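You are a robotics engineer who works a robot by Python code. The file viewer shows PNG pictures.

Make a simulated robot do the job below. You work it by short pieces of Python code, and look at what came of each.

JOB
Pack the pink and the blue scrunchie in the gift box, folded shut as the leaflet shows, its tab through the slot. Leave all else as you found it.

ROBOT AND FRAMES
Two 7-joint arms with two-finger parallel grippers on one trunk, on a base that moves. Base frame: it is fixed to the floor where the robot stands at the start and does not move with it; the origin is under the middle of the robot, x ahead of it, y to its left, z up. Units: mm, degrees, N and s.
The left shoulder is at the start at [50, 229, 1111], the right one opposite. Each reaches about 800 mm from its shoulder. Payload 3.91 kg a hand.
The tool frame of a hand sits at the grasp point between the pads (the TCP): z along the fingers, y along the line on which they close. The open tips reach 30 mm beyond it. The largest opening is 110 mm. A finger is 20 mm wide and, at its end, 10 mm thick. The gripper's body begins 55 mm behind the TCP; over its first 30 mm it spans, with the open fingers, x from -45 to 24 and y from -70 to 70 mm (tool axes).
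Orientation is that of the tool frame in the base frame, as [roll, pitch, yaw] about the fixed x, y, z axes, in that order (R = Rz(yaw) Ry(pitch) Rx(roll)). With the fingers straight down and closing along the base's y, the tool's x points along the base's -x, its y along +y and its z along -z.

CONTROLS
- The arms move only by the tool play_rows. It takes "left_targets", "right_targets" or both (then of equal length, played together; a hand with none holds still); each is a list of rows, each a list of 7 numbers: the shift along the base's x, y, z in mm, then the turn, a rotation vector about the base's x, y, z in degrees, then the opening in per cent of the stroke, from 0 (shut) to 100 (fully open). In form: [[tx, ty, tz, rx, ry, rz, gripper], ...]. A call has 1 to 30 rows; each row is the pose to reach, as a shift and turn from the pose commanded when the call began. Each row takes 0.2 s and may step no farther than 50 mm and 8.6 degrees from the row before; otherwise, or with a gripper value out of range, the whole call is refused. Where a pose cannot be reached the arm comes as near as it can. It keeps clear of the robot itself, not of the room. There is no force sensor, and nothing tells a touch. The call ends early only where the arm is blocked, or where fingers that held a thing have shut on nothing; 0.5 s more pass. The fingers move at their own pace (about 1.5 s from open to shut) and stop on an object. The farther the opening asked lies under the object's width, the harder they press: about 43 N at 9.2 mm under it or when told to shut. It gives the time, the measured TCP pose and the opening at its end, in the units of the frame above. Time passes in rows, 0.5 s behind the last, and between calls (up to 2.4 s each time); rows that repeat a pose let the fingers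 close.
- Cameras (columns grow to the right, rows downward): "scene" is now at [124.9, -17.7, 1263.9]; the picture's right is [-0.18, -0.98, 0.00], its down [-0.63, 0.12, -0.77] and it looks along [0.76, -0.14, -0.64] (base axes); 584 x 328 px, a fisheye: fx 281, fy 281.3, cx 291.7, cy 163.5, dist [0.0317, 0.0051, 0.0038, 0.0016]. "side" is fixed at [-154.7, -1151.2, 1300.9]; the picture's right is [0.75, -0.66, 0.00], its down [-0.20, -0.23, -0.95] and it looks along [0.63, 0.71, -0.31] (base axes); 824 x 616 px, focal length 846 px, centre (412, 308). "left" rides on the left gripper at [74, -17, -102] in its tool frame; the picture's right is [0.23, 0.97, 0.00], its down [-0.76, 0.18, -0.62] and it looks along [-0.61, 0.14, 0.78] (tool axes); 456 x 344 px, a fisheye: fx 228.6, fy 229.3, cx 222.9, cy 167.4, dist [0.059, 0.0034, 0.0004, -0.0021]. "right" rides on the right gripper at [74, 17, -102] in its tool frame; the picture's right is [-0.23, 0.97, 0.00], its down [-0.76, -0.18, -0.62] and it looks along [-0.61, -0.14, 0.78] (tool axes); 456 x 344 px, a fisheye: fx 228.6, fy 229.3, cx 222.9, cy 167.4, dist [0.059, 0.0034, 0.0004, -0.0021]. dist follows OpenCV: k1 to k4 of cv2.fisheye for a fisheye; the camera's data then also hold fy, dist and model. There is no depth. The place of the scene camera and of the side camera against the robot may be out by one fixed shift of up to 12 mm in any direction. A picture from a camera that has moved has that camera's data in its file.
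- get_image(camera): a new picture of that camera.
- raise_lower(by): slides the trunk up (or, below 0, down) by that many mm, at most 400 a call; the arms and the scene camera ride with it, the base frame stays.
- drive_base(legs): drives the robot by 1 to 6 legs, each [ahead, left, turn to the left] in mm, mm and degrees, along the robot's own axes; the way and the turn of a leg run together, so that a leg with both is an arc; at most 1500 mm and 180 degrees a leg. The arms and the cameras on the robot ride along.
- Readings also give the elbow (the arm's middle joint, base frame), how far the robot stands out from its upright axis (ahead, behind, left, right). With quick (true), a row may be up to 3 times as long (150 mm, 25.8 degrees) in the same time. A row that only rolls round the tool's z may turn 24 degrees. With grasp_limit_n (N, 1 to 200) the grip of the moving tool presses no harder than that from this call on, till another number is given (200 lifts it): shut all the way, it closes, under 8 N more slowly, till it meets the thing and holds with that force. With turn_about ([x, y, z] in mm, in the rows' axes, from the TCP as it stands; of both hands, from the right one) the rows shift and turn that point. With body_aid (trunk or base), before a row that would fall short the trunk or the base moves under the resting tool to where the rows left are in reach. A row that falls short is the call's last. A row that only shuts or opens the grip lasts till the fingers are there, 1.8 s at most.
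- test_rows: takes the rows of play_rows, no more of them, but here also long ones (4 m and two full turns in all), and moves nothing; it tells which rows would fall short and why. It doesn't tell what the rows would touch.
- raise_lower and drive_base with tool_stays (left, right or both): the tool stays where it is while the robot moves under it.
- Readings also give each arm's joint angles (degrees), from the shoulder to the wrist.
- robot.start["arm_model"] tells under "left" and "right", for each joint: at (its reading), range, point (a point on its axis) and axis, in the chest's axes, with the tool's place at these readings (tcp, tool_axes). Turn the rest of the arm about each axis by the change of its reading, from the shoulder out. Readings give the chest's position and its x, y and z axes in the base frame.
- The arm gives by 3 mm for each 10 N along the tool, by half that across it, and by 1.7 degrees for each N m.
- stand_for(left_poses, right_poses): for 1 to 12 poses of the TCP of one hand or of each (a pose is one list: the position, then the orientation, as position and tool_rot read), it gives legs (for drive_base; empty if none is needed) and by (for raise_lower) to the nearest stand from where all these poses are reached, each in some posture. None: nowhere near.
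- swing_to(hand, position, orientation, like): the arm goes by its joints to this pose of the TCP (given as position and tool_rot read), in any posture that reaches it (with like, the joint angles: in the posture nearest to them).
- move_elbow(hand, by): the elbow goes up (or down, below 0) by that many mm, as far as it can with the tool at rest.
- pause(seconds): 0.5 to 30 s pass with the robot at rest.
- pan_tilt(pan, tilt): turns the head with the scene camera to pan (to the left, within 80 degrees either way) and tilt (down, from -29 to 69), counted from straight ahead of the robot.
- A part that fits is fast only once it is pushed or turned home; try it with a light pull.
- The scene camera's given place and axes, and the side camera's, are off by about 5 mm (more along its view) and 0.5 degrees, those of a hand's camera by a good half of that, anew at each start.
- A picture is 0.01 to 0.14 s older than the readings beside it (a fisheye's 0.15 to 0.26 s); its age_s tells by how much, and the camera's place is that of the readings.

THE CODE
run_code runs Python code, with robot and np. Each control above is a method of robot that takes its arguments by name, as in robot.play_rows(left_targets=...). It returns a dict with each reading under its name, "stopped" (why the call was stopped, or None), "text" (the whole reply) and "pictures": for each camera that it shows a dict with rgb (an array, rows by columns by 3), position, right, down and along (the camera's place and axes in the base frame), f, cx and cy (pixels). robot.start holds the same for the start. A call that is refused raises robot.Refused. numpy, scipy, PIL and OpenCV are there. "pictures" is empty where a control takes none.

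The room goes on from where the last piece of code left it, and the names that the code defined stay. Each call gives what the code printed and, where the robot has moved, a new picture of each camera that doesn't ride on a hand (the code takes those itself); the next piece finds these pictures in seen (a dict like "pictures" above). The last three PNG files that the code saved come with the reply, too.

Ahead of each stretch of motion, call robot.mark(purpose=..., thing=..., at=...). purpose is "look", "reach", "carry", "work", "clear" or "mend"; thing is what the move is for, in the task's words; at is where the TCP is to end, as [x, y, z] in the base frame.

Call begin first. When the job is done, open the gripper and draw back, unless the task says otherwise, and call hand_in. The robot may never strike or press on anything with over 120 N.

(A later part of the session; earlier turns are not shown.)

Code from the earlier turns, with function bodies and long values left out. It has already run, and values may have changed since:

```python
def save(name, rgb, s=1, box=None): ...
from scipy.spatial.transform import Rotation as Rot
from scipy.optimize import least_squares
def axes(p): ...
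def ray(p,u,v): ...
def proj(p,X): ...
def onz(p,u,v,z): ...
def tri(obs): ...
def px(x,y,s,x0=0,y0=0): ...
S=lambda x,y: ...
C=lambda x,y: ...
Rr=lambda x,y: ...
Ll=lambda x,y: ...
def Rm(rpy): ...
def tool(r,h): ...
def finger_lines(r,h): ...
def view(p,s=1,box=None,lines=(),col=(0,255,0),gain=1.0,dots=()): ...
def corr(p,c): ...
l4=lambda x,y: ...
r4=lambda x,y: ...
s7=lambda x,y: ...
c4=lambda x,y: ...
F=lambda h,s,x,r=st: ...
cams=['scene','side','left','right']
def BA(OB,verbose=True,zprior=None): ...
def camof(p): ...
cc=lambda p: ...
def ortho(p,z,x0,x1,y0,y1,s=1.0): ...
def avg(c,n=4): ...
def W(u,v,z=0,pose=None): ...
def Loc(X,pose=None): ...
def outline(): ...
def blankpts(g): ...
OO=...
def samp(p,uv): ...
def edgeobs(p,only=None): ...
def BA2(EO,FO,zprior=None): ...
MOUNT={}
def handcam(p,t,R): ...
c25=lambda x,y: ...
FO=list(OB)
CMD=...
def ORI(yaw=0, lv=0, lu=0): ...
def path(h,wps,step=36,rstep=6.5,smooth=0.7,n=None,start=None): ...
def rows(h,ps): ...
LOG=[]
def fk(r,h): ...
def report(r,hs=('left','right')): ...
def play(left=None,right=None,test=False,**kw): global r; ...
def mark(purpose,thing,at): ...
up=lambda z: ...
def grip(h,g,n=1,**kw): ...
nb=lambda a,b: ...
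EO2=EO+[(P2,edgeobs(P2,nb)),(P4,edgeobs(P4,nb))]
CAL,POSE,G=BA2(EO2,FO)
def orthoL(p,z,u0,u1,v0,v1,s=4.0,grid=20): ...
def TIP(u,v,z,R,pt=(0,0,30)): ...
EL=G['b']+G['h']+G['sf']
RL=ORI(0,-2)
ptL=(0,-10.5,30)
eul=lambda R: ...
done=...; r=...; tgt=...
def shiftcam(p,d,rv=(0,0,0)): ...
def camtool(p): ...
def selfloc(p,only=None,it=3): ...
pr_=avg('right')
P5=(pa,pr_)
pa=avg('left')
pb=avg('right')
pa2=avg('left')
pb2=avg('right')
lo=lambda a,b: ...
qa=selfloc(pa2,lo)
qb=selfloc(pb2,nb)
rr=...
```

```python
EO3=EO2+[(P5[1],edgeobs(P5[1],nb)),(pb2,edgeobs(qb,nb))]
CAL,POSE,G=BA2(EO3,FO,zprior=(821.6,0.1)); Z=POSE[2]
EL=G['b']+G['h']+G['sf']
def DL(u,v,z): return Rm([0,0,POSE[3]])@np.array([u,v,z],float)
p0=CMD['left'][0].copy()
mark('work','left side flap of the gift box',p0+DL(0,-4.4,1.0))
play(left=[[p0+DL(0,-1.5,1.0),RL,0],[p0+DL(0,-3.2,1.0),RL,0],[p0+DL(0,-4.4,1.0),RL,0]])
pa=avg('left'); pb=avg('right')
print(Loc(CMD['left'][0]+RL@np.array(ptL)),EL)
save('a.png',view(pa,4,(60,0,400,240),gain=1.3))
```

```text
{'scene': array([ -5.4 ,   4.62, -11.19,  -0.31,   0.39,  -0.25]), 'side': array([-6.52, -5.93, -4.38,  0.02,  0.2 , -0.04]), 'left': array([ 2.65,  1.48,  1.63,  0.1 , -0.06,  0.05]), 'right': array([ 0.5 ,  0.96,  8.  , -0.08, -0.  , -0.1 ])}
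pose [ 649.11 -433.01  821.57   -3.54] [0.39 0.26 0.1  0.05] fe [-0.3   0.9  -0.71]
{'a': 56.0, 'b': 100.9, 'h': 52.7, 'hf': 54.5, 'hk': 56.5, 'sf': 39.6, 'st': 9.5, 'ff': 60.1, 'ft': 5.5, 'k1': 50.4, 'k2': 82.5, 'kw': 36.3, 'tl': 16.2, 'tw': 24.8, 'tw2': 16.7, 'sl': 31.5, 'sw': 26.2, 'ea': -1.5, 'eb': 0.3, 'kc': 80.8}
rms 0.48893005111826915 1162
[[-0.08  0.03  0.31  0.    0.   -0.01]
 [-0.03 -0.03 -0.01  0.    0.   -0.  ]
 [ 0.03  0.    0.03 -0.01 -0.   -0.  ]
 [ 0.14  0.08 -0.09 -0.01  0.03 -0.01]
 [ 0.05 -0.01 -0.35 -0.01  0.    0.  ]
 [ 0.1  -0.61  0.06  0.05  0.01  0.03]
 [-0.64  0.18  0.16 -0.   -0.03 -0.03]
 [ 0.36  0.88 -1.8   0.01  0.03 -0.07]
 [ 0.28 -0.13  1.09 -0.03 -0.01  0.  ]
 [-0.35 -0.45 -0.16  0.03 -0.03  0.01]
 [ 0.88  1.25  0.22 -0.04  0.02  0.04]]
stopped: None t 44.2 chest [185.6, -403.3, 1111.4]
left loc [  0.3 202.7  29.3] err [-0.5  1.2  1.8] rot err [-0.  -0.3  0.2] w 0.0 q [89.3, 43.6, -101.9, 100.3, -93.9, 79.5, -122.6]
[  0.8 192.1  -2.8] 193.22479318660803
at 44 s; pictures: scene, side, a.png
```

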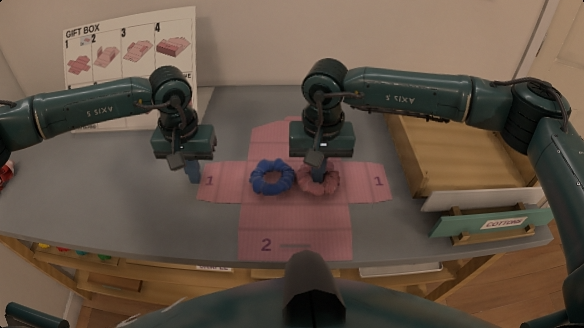

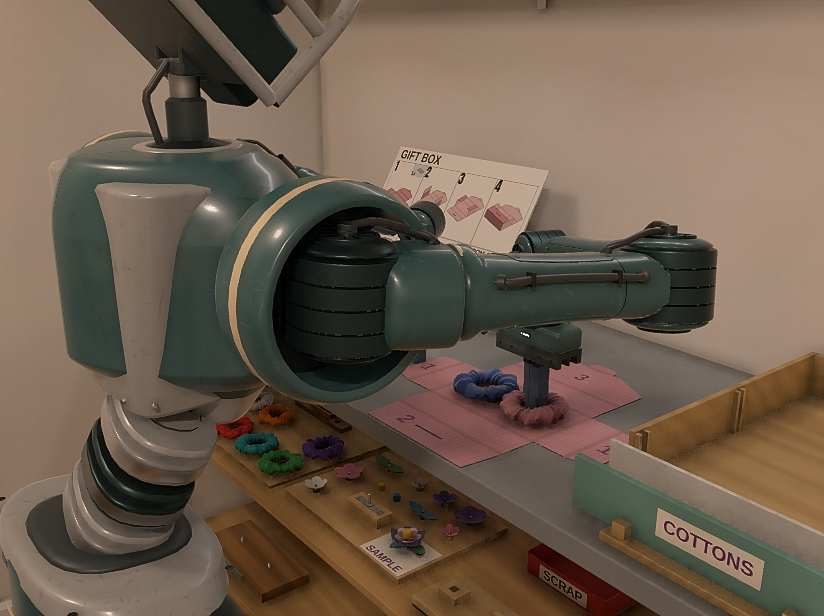

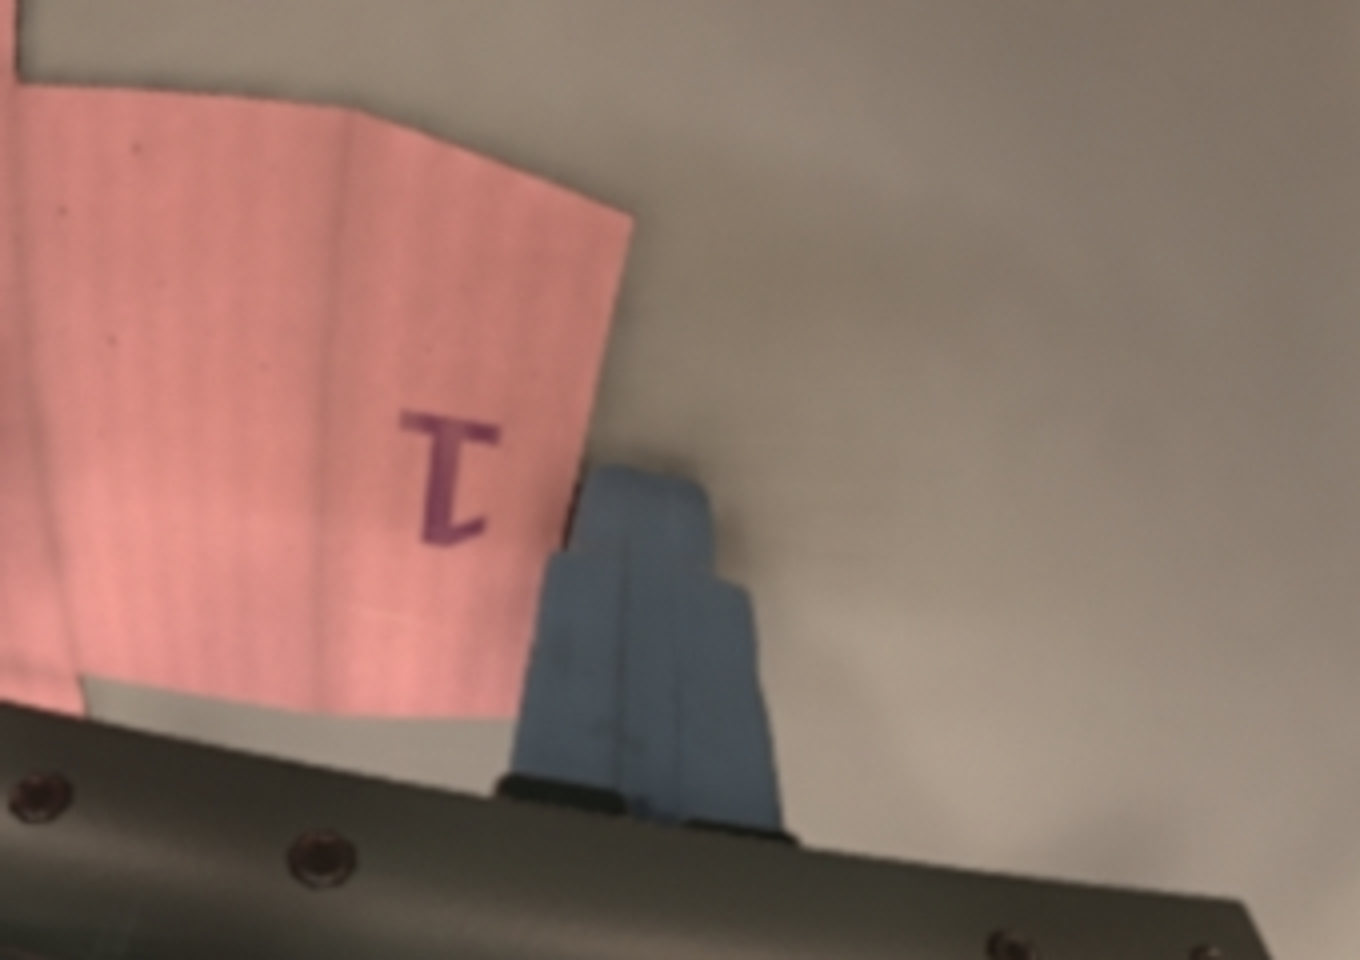

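```python
def chain(t1,t2,L1,L2):
    a=np.radians(t1); b=np.radians(t1+t2); return np.array([L1*np.cos(a)+L2*np.cos(b),L1*np.sin(a)+L2*np.sin(b)])
p0=CMD['left'][0].copy(); H,SF=G['h'],G['sf']
ps_=[[p0+DL(0,-1.0,0.3),RL,0]]
for t1,t2 in [(0,3),(1,7),(3,12),(7,17),(12,20)]:
    c=chain(t1,t2,H,SF); ps_.append([p0+DL(0,-1.0+c[0]-H-SF,1.5+c[1]),RL,0])
mark('work','left side flap of the gift box',ps_[-1][0])
play(left=ps_)
def look(n=3):
    global V
    V={c:avg(c,n) for c in cams}; return V
look()
save('a.png',view(V['left'],3,(0,0,456,240),gain=1.2))
save('b.png',view(V['scene'],6,(160,110,400,240),gain=1.4))
save('c.png',view(V['side'],5,(355,300,655,480),gain=1.4))
```

```text
stopped: None t 45.7 chest [185.7, -403.3, 1111.4]
left loc [  0.4 195.4  61.2] err [-0.3  2.1  0.3] rot err [ 0.1 -0.2  0.3] w 0.0 q [92.2, 43.1, -99.9, 101.2, -91.2, 83.2, -121.6]
at 46 s; pictures: scene, side, a.png, b.png, c.png
```

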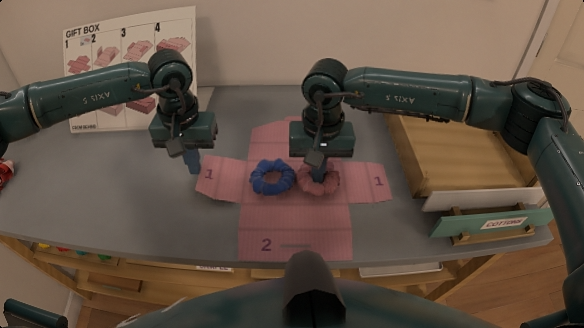

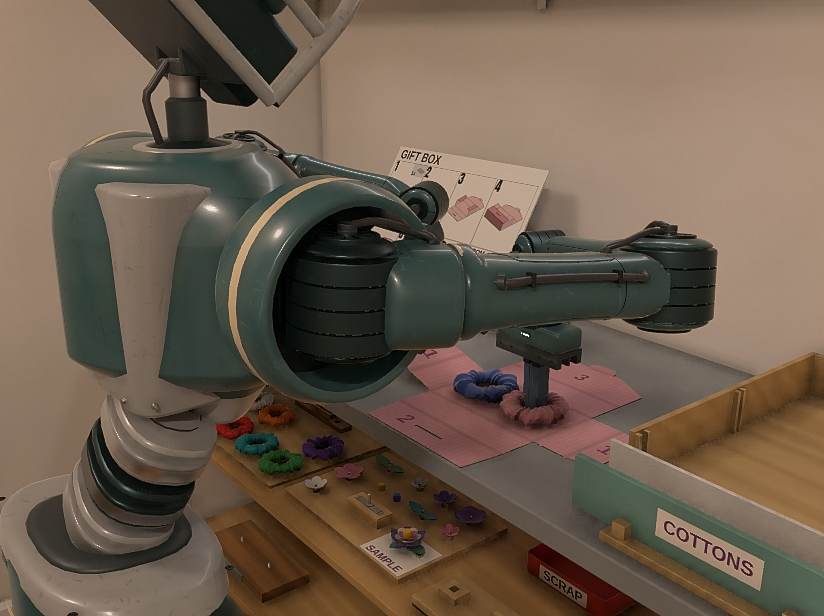

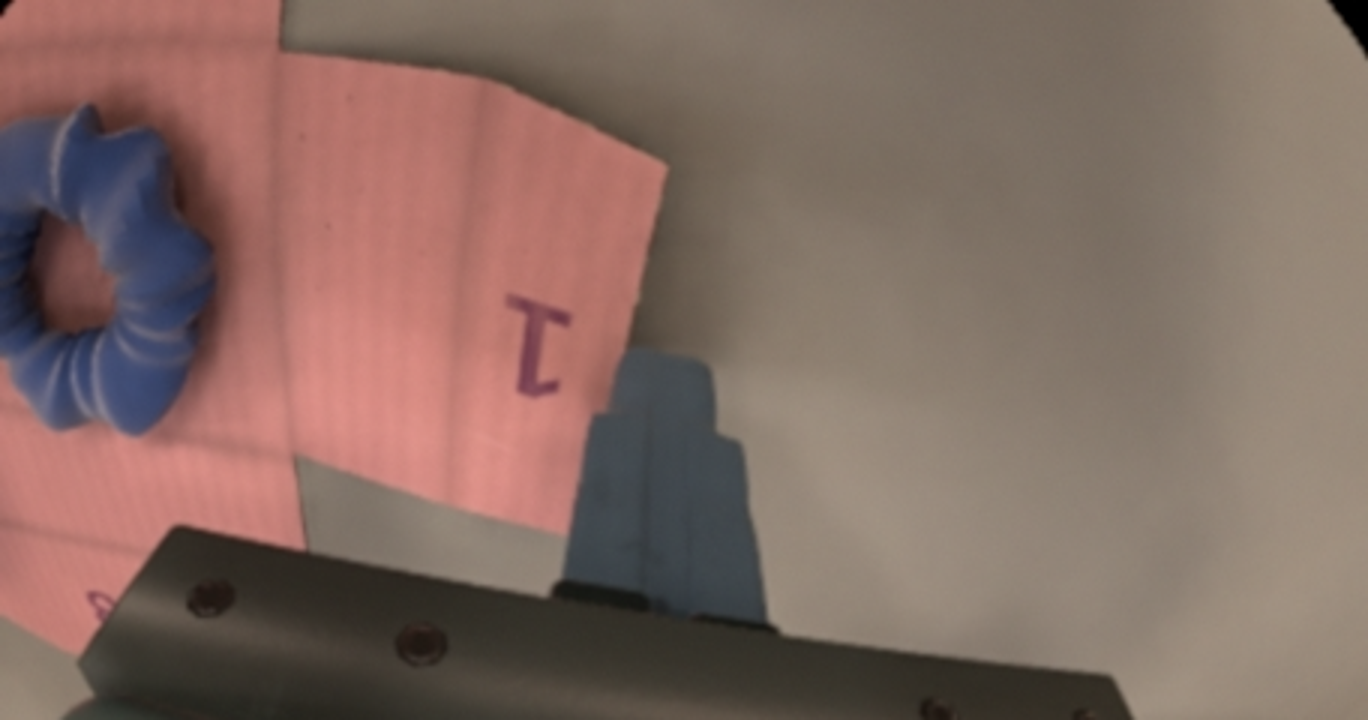

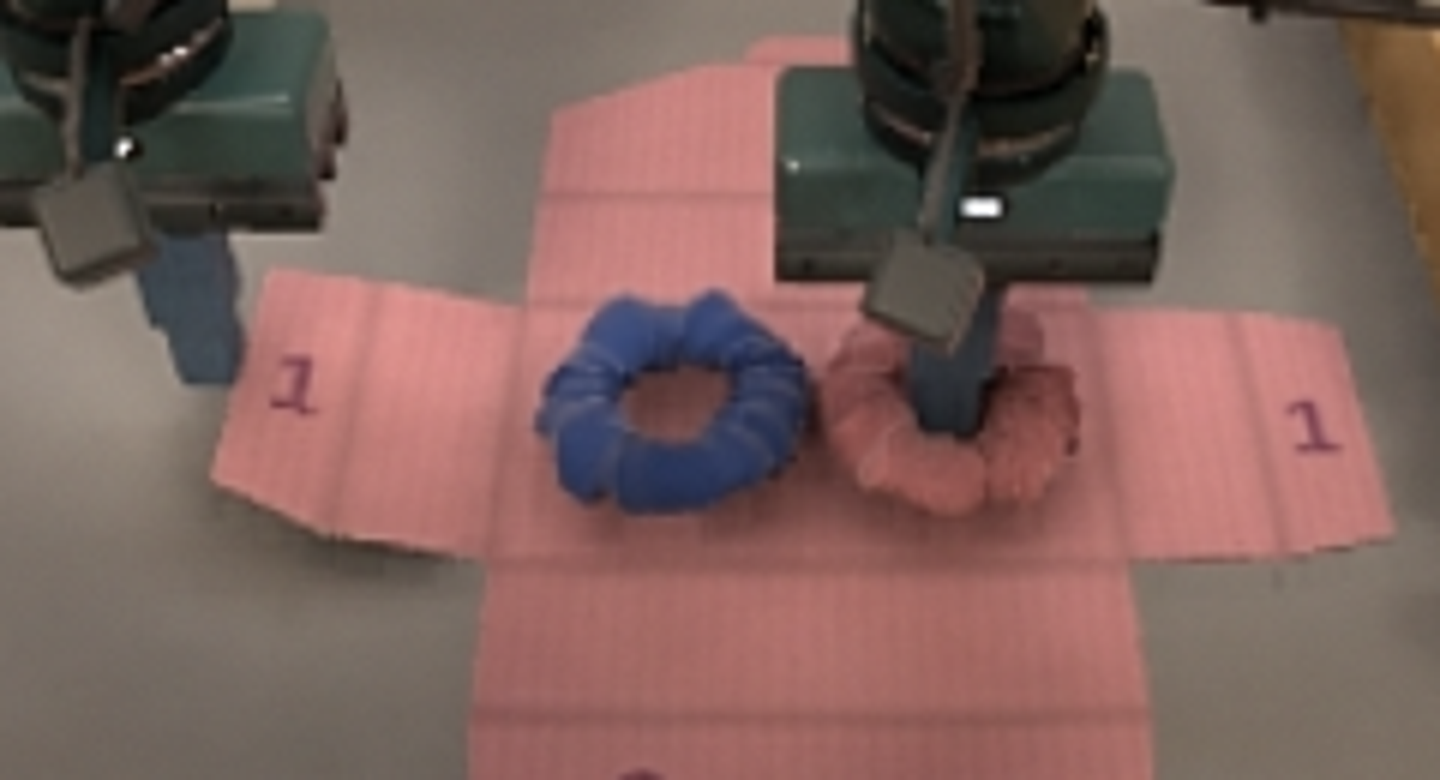

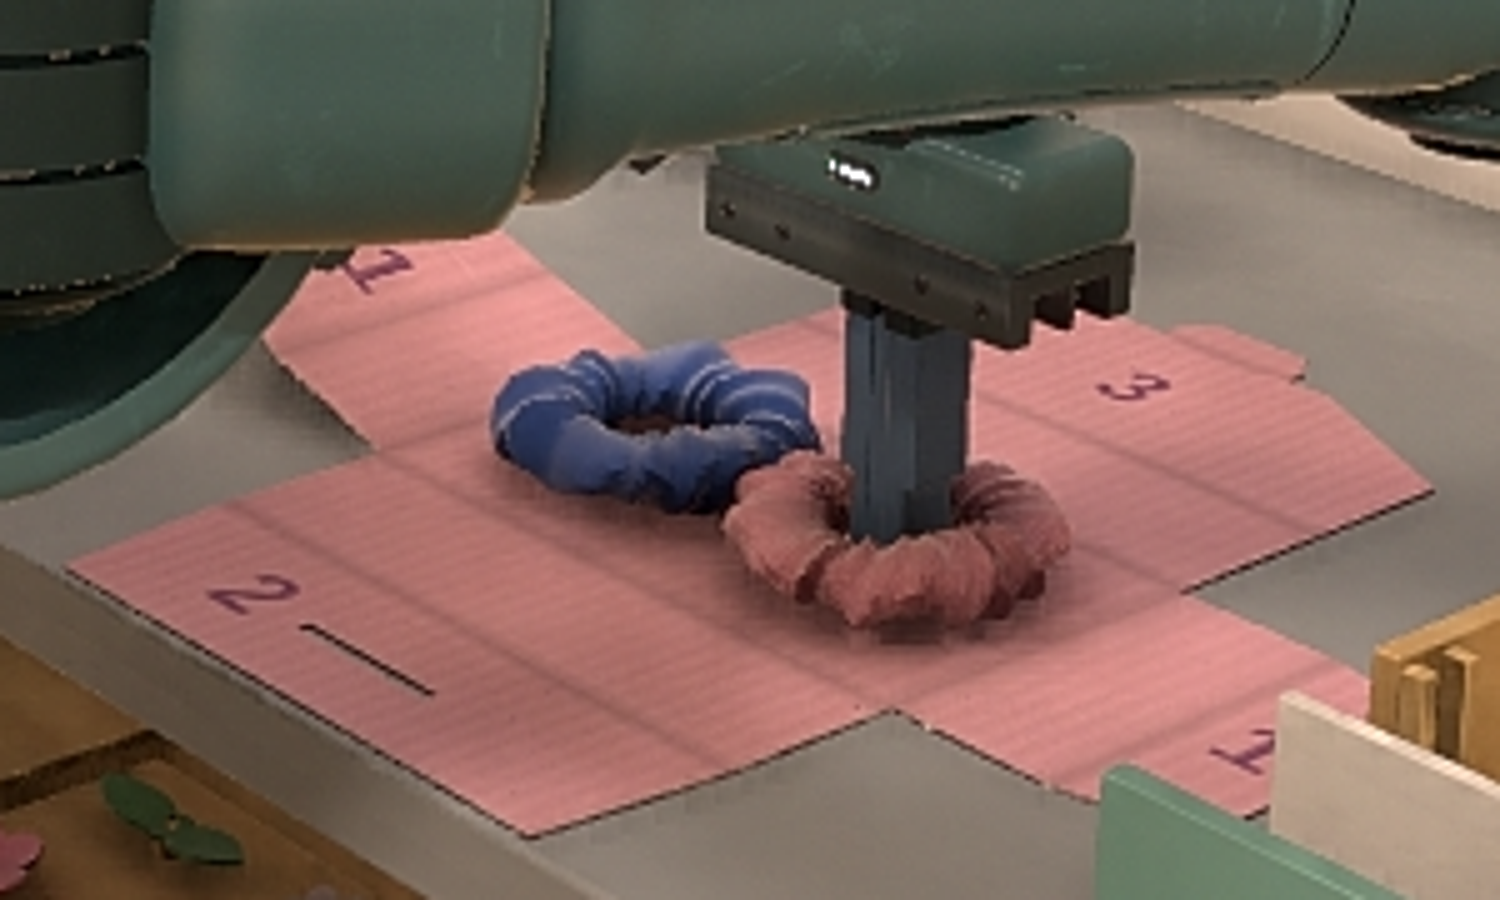

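```python
ANG=dict(L1=12,L2=20,R1=0,R2=0,F1=0,F2=0,K1=0,K2=0,K3=0,du=0,dv=0,dyaw=0,dz=0,tu=0,tv=0)
def model(A,g=None):
    g=g or G; a,b=g['a'],g['b']; Aa=a+g['ea']; Bb=b+g['eb']; d={}
    e=lambda t:np.array([np.cos(np.radians(t)),np.sin(np.radians(t))])
    for n,s in (('L',1),('R',-1)):
        d['B_n'+n]=(-Aa,s*Bb,0); d['B_f'+n]=(Aa,s*Bb,0); d['C_n'+n]=(-a,s*b,0); d['C_f'+n]=(a,s*b,0)
        c1=g['h']*e(A[n+'1']); c2=c1+g['sf']*e(A[n+'1']+A[n+'2'])
        for m,t in (('n',-1),('f',1)):
            d[n+'1'+m]=(t*Aa,s*(b+c1[0]),c1[1]); d[n+'2'+m]=(t*(a-g['st']),s*(b+c2[0]),c2[1])
        c1=g['hf']*e(A['F1']); w=e(A['F1']+A['F2'])
        for k,l,v in (('F1',0,Bb),('F2',g['ff'],b-g['ft']),('S',g['sl'],g['sw'])):
            c=c1+l*w; d[k+n]=(-a-c[0],s*v,c[1])
        c1=g['hk']*e(A['K1']); w=e(A['K1']+A['K2'])
        for k,l,v in (('K1',0,Bb),('K2',g['k1'],Bb),('K3',g['k2'],g['kw']),('T0',g['k2'],g['tw'])):
            c=c1+l*w; d[k+n]=(a+c[0],s*v,c[1])
        c=c+g['tl']*e(A['K1']+A['K2']+A['K3']); d['T1'+n]=(a+c[0],s*g['tw2'],c[1])
    Q=Rm([A['tv'],A['tu'],A['dyaw']])
    return {k:W(*(Q@np.array(v,float)+[A['du'],A['dv'],A['dz']])) for k,v in d.items()}
def wire(A=None):
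    m=model(A or ANG)
    return [[m[k] for k in OO]]+[[m[a],m[b]] for a,b in [('F1L','F1R'),('K1L','K1R'),('L1n','L1f'),('R1n','R1f'),('SL','SR'),('T0L','T0R')]]
def fitang(obs,free,upd=True,camsd=1.0):
    pics=[]
    for o in obs:
        if not any(o[0] is q for q in pics): pics.append(o[0])
    def f(x):
        A={**ANG,**dict(zip(free,x))}; m=model(A); dd=x[len(free):].reshape(-1,3); cp=[cc(shiftcam(p,dd[i])) for i,p in enumerate(pics)]
        return np.concatenate([(proj(cp[[p is q for q in pics].index(True)],m[k])[0]-[u,v])/0.7 for p,u,v,k in obs]+[dd.ravel()/camsd])
    s=least_squares(f,np.array([ANG[k] for k in free]+[0]*3*len(pics),float),loss='soft_l1')
    print({k:round(float(v),1) for k,v in zip(free,s.x)},'res px',np.round(0.7*np.hypot(*s.fun[:2*len(obs)].reshape(-1,2).T),1),'cam',s.x[len(free):])
    if upd: ANG.update(dict(zip(free,map(float,s.x))))
def O(c,s,box,**k): return [(V[c],*px(*xy,s,*box),n) for n,xy in k.items()]
fitang(O('left',3,(0,0),B_nL=(282,50),B_fL=(298,456),L1n=(488,77),L2n=(668,165),L1f=(447,503))+O('scene',6,(160,110),L2n=(211,480),L2f=(267,268),L1n=(325,533),L1f=(383,279),B_nL=(486,560),B_nR=(1128,560),R2n=(1395,534),R2f=(1340,326),K2L=(553,112))+O('side',5,(355,300),L1n=(282,366),L1f=(553,270),B_nL=(378,450),F2L=(66,567),F2R=(530,835),K2R=(1433,491),B_nR=(892,708)),['L1','L2','du','dv','dyaw'])
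print(Loc(CMD['left'][0]+RL@np.array(ptL)),Loc(model(ANG)['L2n']))
```

```text
{'L1': 15.4, 'L2': 4.5, 'du': -0.4, 'dv': -2.2, 'dyaw': 0.1} res px [0.6 2.8 0.4 0.5 1.1 0.4 0.3 0.5 0.5 0.6 0.3 0.3 0.3 0.2 2.8 0.5 1.1 0.7 0.5 1.  0.4] cam [ 0.3  3.  -5.  -0.4 -0.4 -0.2  0.  -0.7  0.1]
[  0.8 183.9  30.6] [-47.3 186.7  27.5]
at 46 s; pictures: none, as the robot has not moved
```

```python
obs=O('left',3,(0,0),B_nL=(282,50),B_fL=(298,456),L1n=(488,77),L2n=(668,165),L1f=(447,503))+O('scene',6,(160,110),L2n=(211,480),L2f=(267,268),L1n=(325,533),L1f=(383,279),B_nL=(486,560),B_nR=(1128,560),R2n=(1395,534),R2f=(1340,326),K2L=(553,112))+O('side',5,(355,300),L1f=(553,270),B_nL=(378,450),F2L=(66,567),F2R=(530,835),K2R=(1433,491),B_nR=(892,708))
fitang(obs,['L1','L2','du','dv','dyaw','dz','tv'],upd=False)
print(Loc(camtool(V['left'])[0]),Loc(fk(r,'left')),Loc(r['left_position']))
print(np.degrees(Rot.from_matrix(camtool(V['left'])[1]@RL.T).as_rotvec()))
save('a.png',view(cc(V['left']),3,(0,0,456,240),wire(),gain=1.2))
save('b.png',view(cc(V['scene']),6,(160,110,400,240),wire(),gain=1.4))
save('c.png',view(cc(V['right']),3,(0,0,456,260),wire(),gain=1.1))
```

```text
{'L1': 15.4, 'L2': 4.4, 'du': -0.8, 'dv': -2.5, 'dyaw': 0.2, 'dz': 1.5, 'tv': 0.1} res px [0.5 2.8 0.3 0.5 1.2 0.6 0.1 0.5 0.5 0.6 0.5 0.5 0.2 0.3 0.4 0.7 1.1 0.5 1.  0.3] cam [-0.2  2.7 -3.4 -0.2 -0.6  0.3  0.4 -0.5  0.8]
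[  0.9 192.2  61.8] [ -0.2 194.1  61.5] [  0.4 195.4  61.2]
[ 0.  -0.1  0.3]
at 46 s; pictures: a.png, b.png, c.png
```

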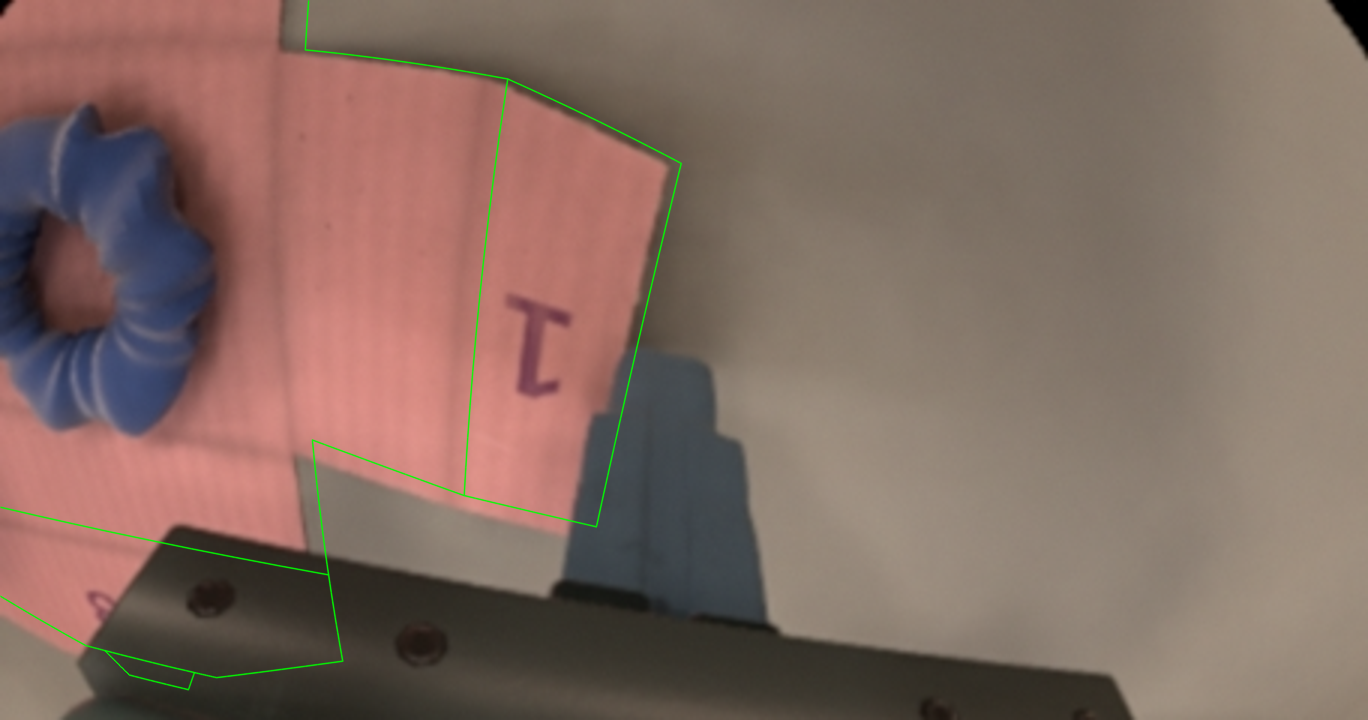

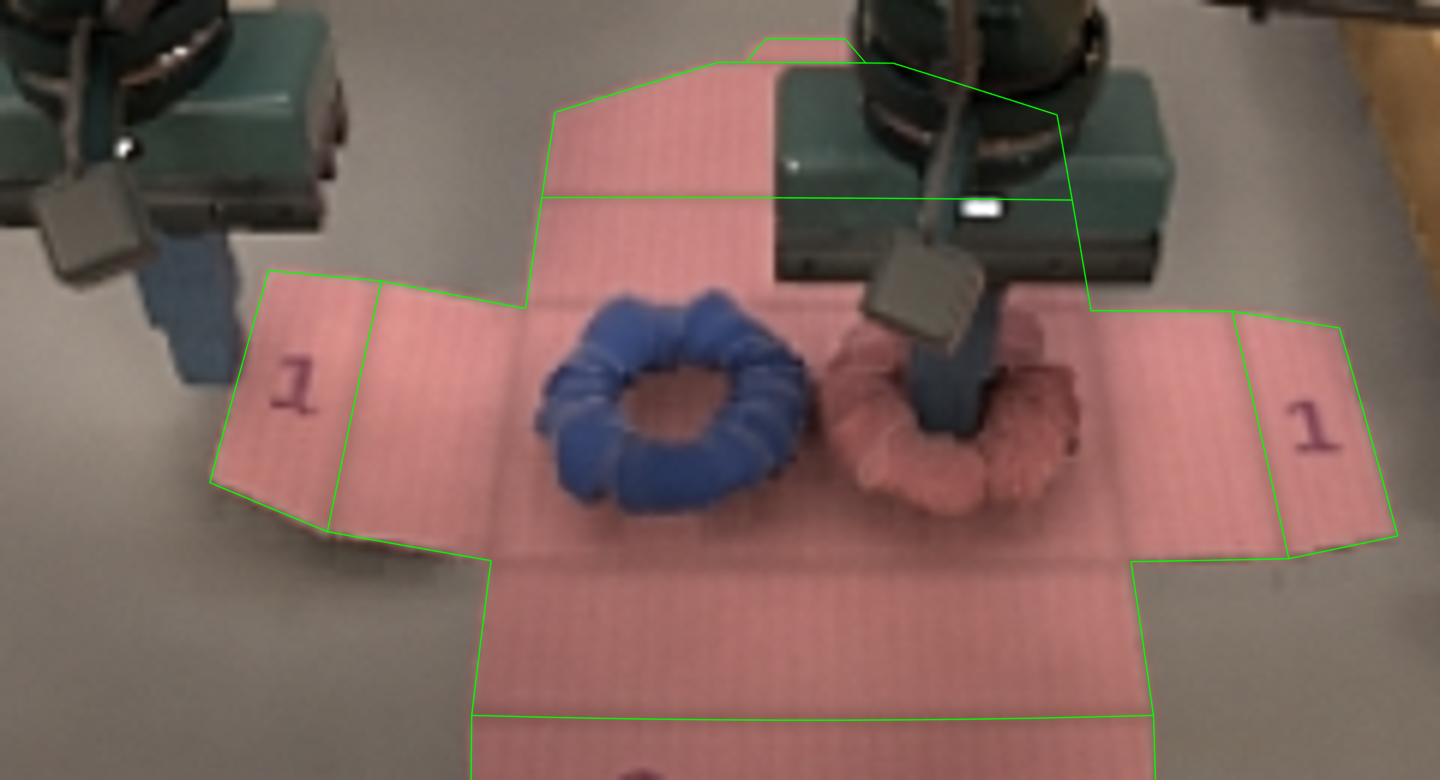

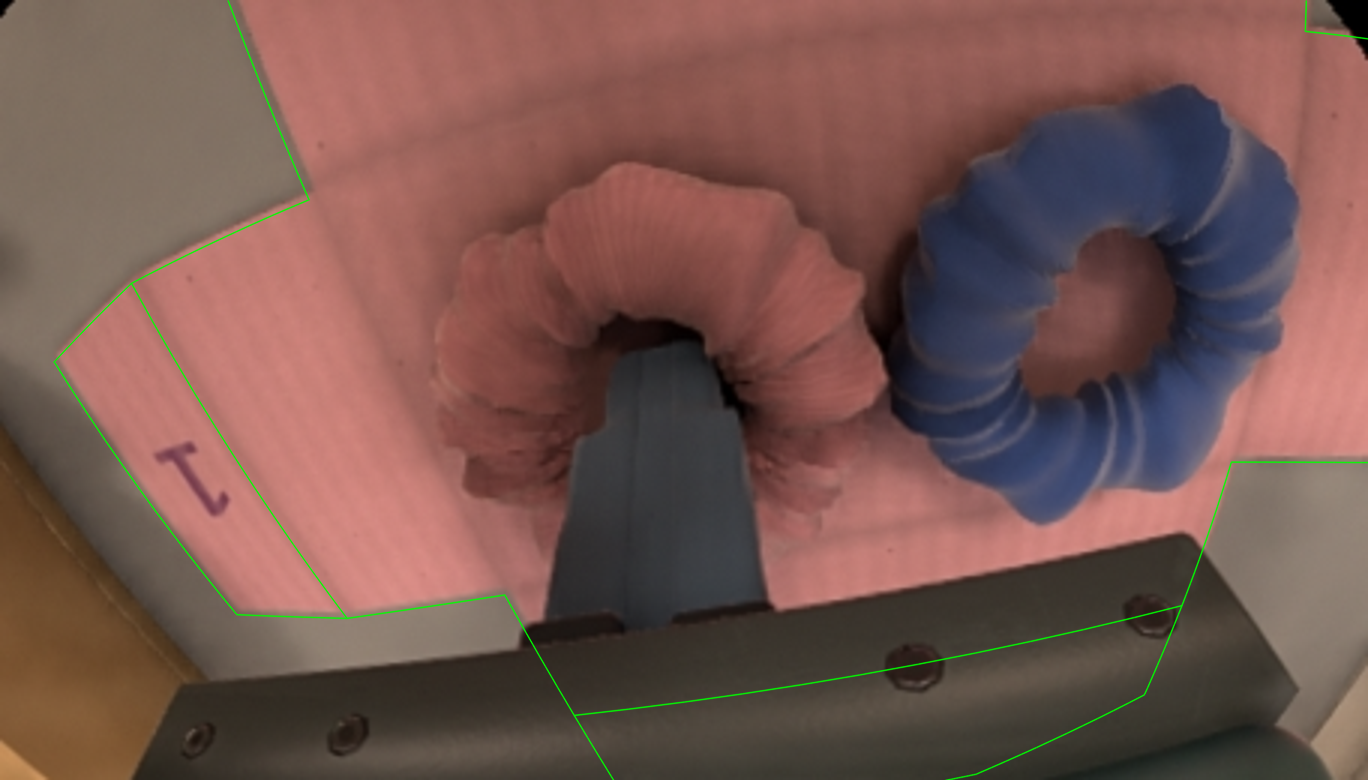

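```python
t0=Loc(CMD['left'][0]+RL@np.array(ptL)); hb=np.array([G['b']-1.5,0])
rad=np.hypot(*(t0[1:]-hb)); a0=np.degrees(np.arctan2(t0[2],t0[1]-hb[0])); print(rad,a0)
ps_=[]
for a,lean,dr in [(24,1,0),(30,5,0),(37,10,0),(44,15,-1)]:
    R=ORI(0,lean); ps_.append([TIP(0.8,hb[0]+(rad+dr)*np.cos(np.radians(a)),(rad+dr)*np.sin(np.radians(a)),R,ptL),R,0])
mark('work','left side flap of the gift box',ps_[-1][0])
play(left=ps_)
look()
save('a.png',view(V['left'],3,(0,0,456,240),gain=1.2))
save('b.png',view(V['scene'],6,(160,110,400,240),gain=1.4))
```

```text
89.83734841940718 19.920047583636062
stopped: None t 46.8 chest [185.6, -403.1, 1111.4]
left loc [ -1.  181.7  89.9] err [-1.8  0.4  2. ] rot err [-0.1 -0.2  0.3] w 0.0 q [89.7, 50.0, -92.5, 102.1, -81.5, 75.4, -129.0]
at 47 s; pictures: scene, side, a.png, b.png
```

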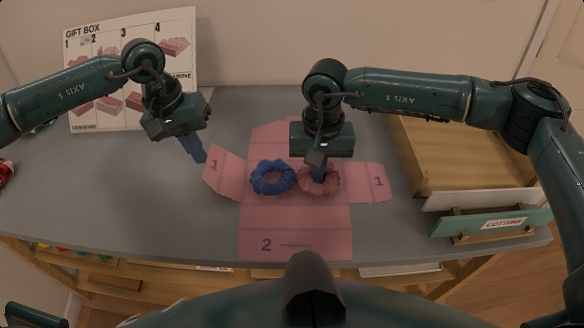

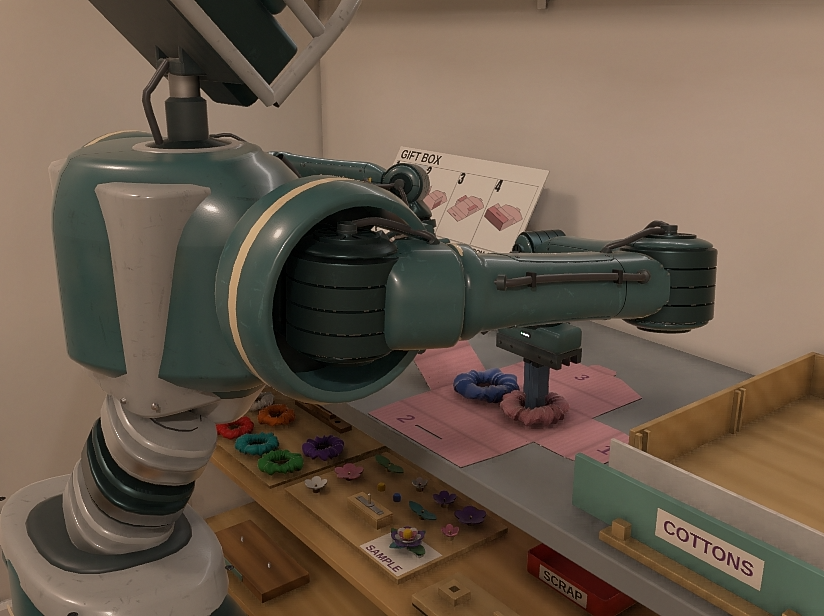

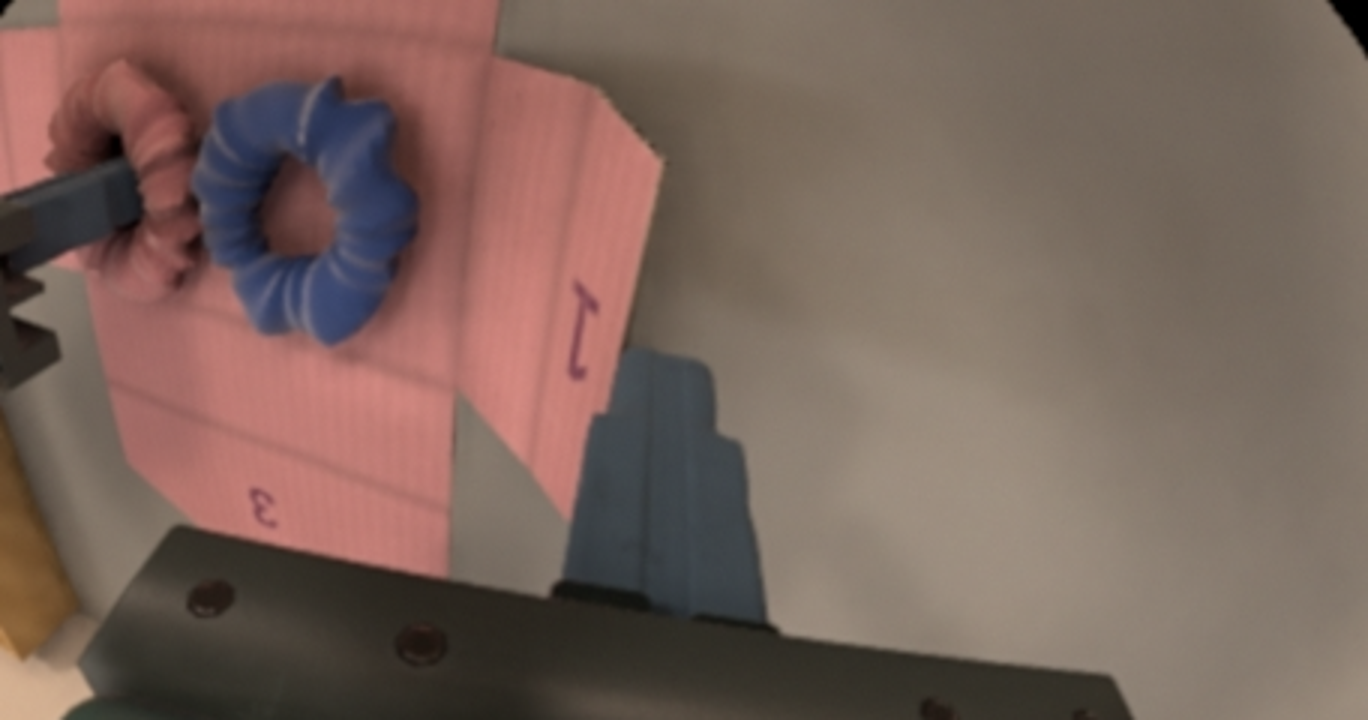

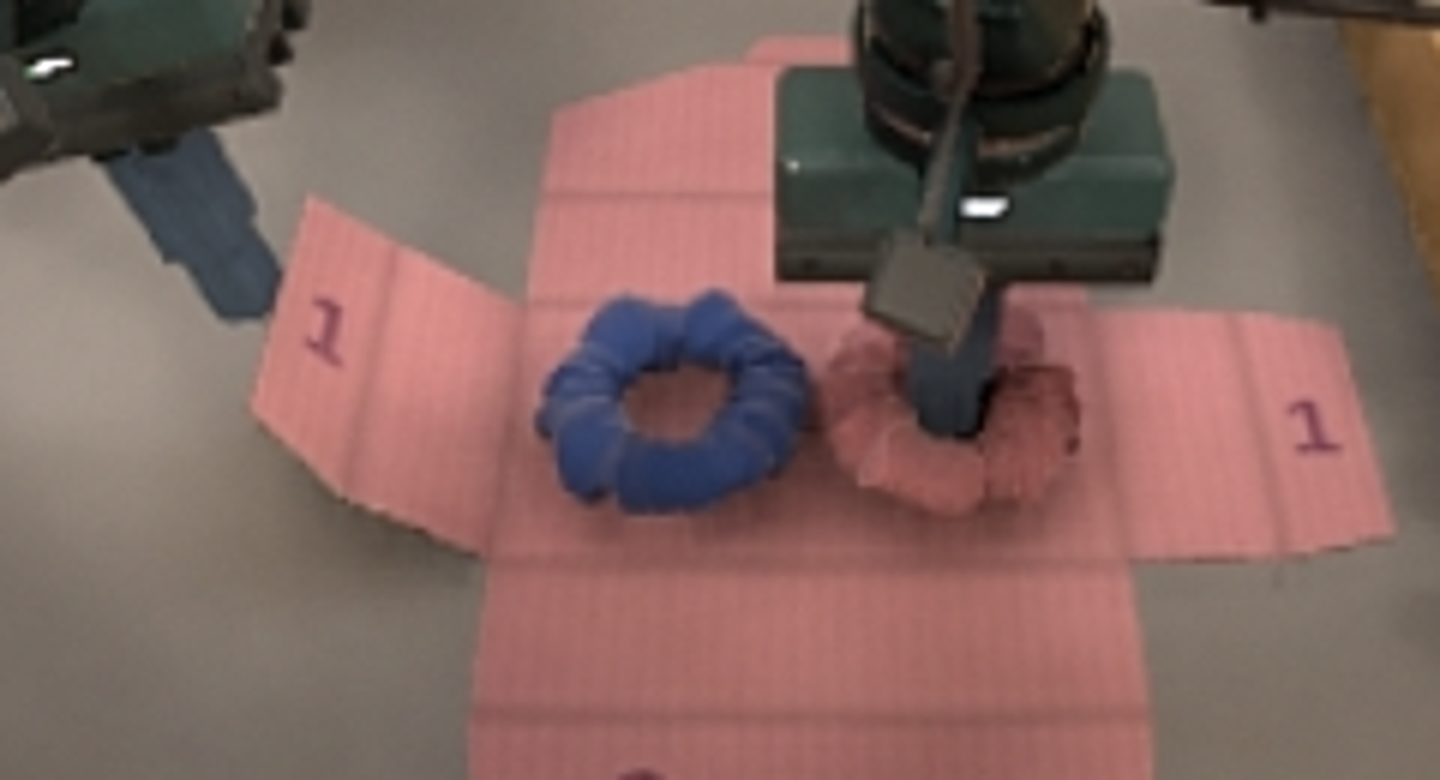

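```python
ps_=[]
for a,lean,rr_ in [(51,20,87),(59,25,84),(69,30,81),(80,30,79),(91,30,78),(101,30,78),(108,30,78)]:
    R=ORI(0,lean); ps_.append([TIP(0.8,hb[0]+rr_*np.cos(np.radians(a)),rr_*np.sin(np.radians(a)),R,ptL),R,0])
mark('work','left side wall of the gift box',ps_[-1][0])
play(left=ps_)
look()
save('a.png',view(V['left'],3,(0,0,456,240),gain=1.2))
save('b.png',view(V['scene'],6,(160,110,400,240),gain=1.4))
save('c.png',view(V['right'],3,(0,0,456,300),gain=1.1))
```

```text
stopped: None t 48.6 chest [185.5, -402.5, 1112.0]
left loc [-0.5 98.3 96. ] err [-1.3 -1.2  1.1] rot err [-0.   0.   0.2] w 0.0 q [85.3, 44.5, -89.4, 101.4, -76.0, 63.4, -127.4]
at 49 s; pictures: scene, side, a.png, b.png, c.png
```

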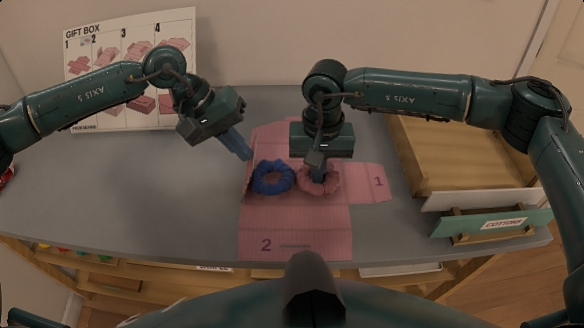

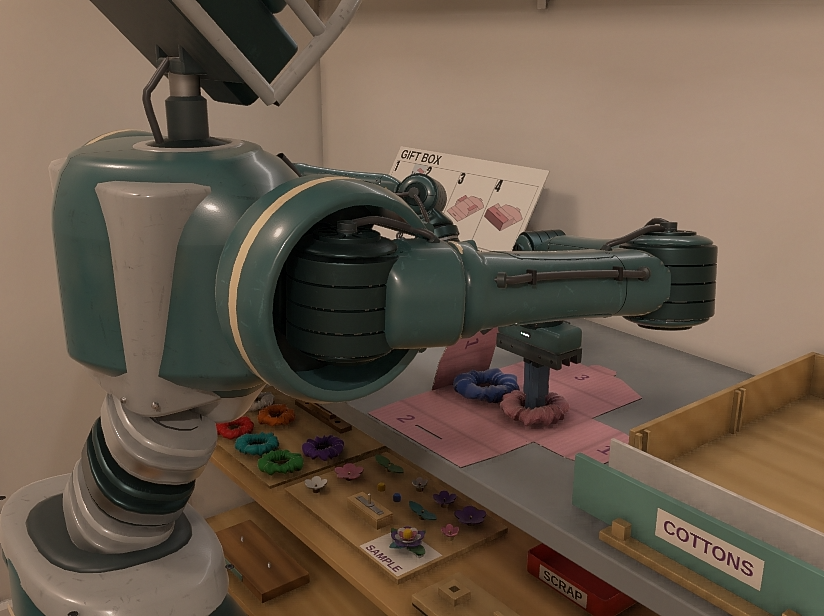

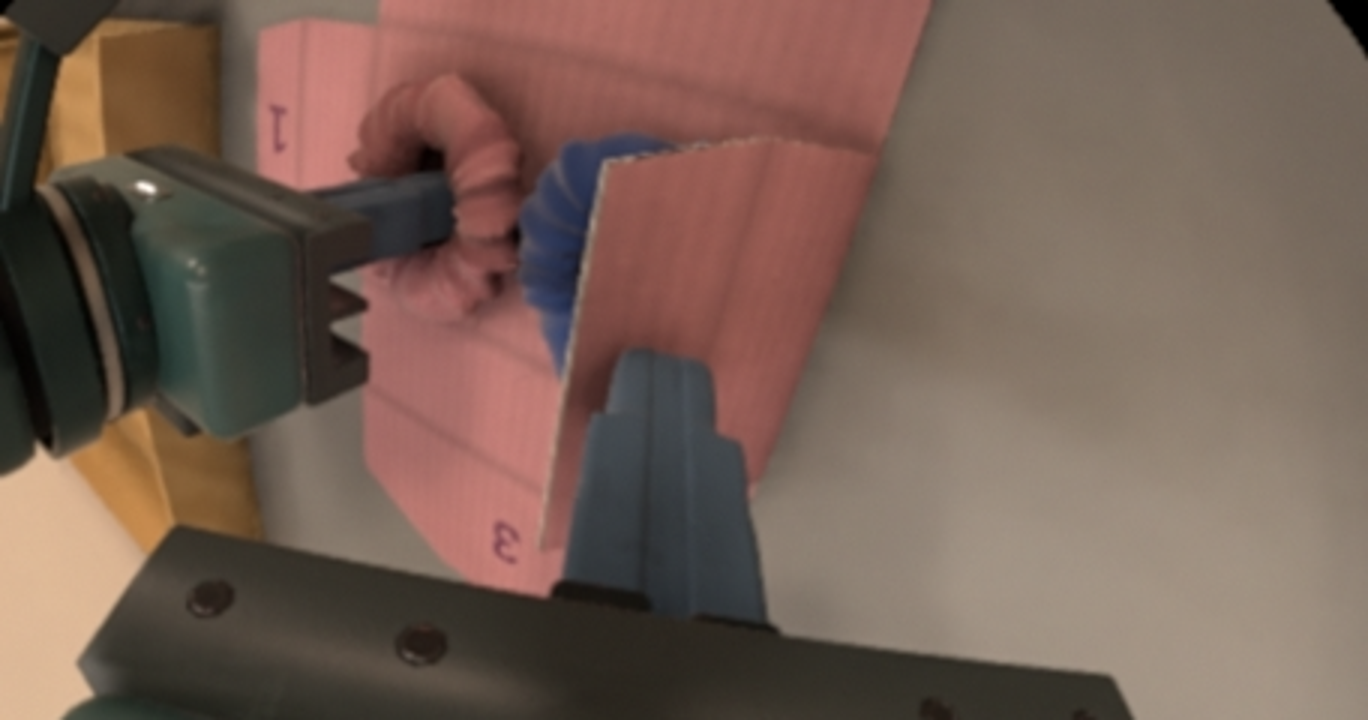

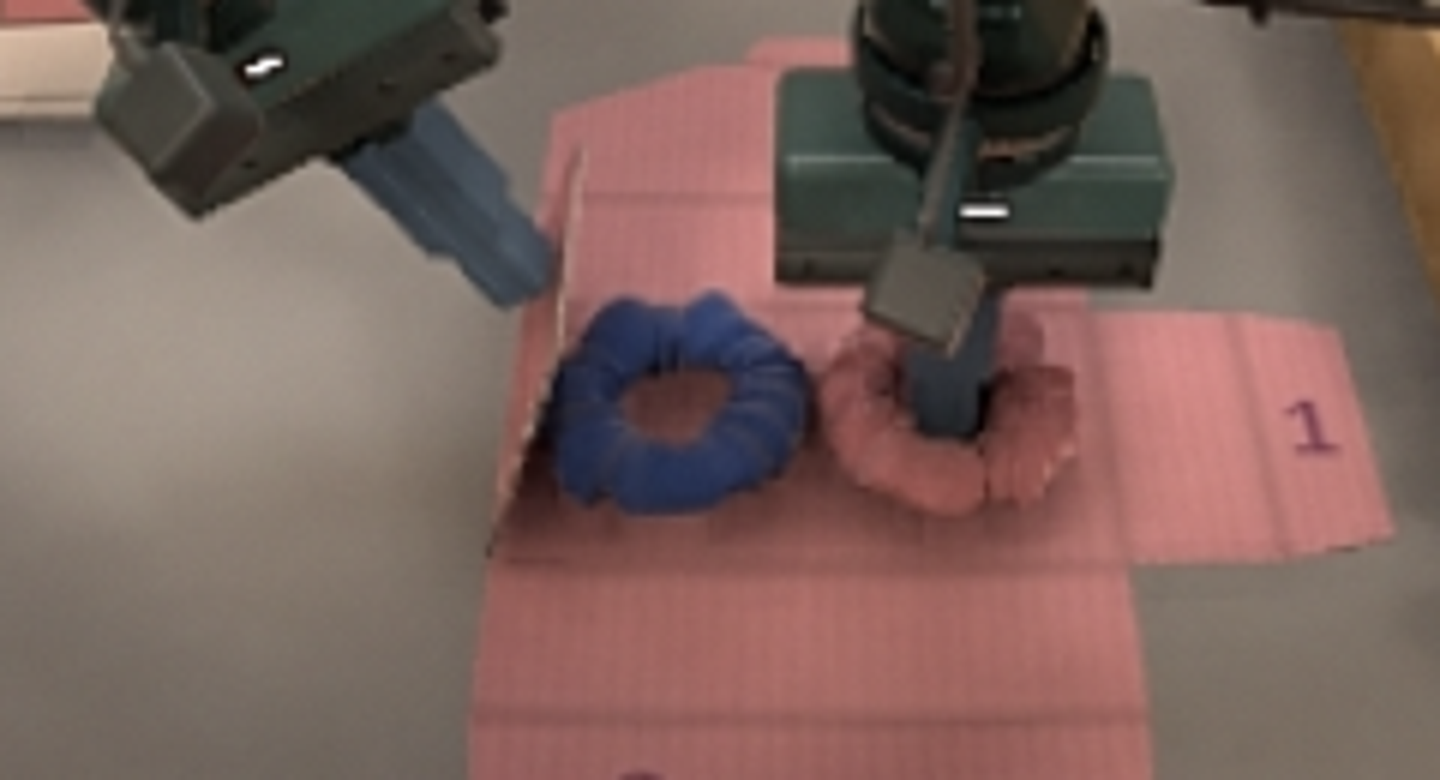

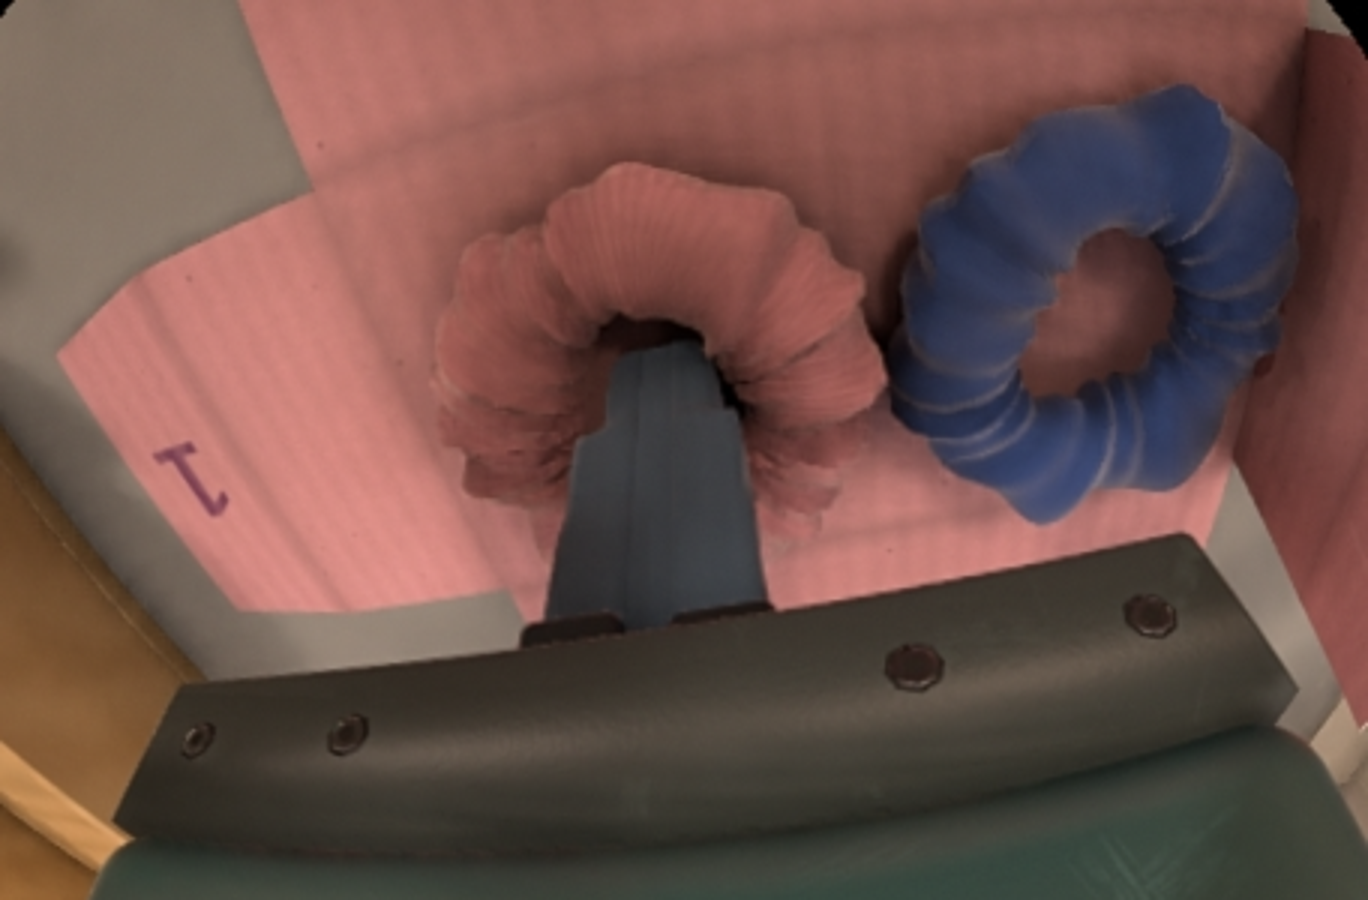

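```python
ANG.update(L1=105,L2=5,dv=-1,du=0,dyaw=0)
fitang(O('left',3,(0,0),B_nL=(877,154),L1n=(775,138),L2n=(606,160),L2f=(543,550),R2n=(260,32))+O('scene',6,(160,110),L2n=(556,365),L2f=(584,143),B_nL=(486,560),B_nR=(1128,562),R2n=(1395,538),R2f=(1340,328),K2L=(553,114)),['L1','L2','du','dv'])
R=ORI(0,10)
ps_=path('left',[(TIP(0.8,94,84,ORI(0,22),ptL),ORI(0,22),0,14),(TIP(0.8,104,100,R,ptL),R,0,14)],smooth=0.4)
mark('reach','left side flap of the gift box',ps_[-1][0])
play(left=ps_)
look()
save('a.png',view(V['left'],3,(0,0,456,240),gain=1.2))
save('b.png',view(V['scene'],6,(160,110,400,240),gain=1.4))
```

```text
{'L1': 103.1, 'L2': 10.1, 'du': -0.6, 'dv': -4.0} res px [2.5 0.3 0.  1.8 1.5 1.1 0.8 1.  0.6 0.4 0.5 0.6] cam [ 0.3  1.5  0.2 -0.3 -1.5  0.2]
stopped: None t 50.1 chest [185.4, -402.5, 1112.0]
left loc [ -0.3 119.1 128.8] err [-1.1 -0.4  1.1] rot err [-0.  -0.3  0.3] w 0.0 q [95.9, 38.4, -93.2, 100.5, -80.8, 80.7, -118.3]
at 50 s; pictures: scene, side, a.png, b.png
```

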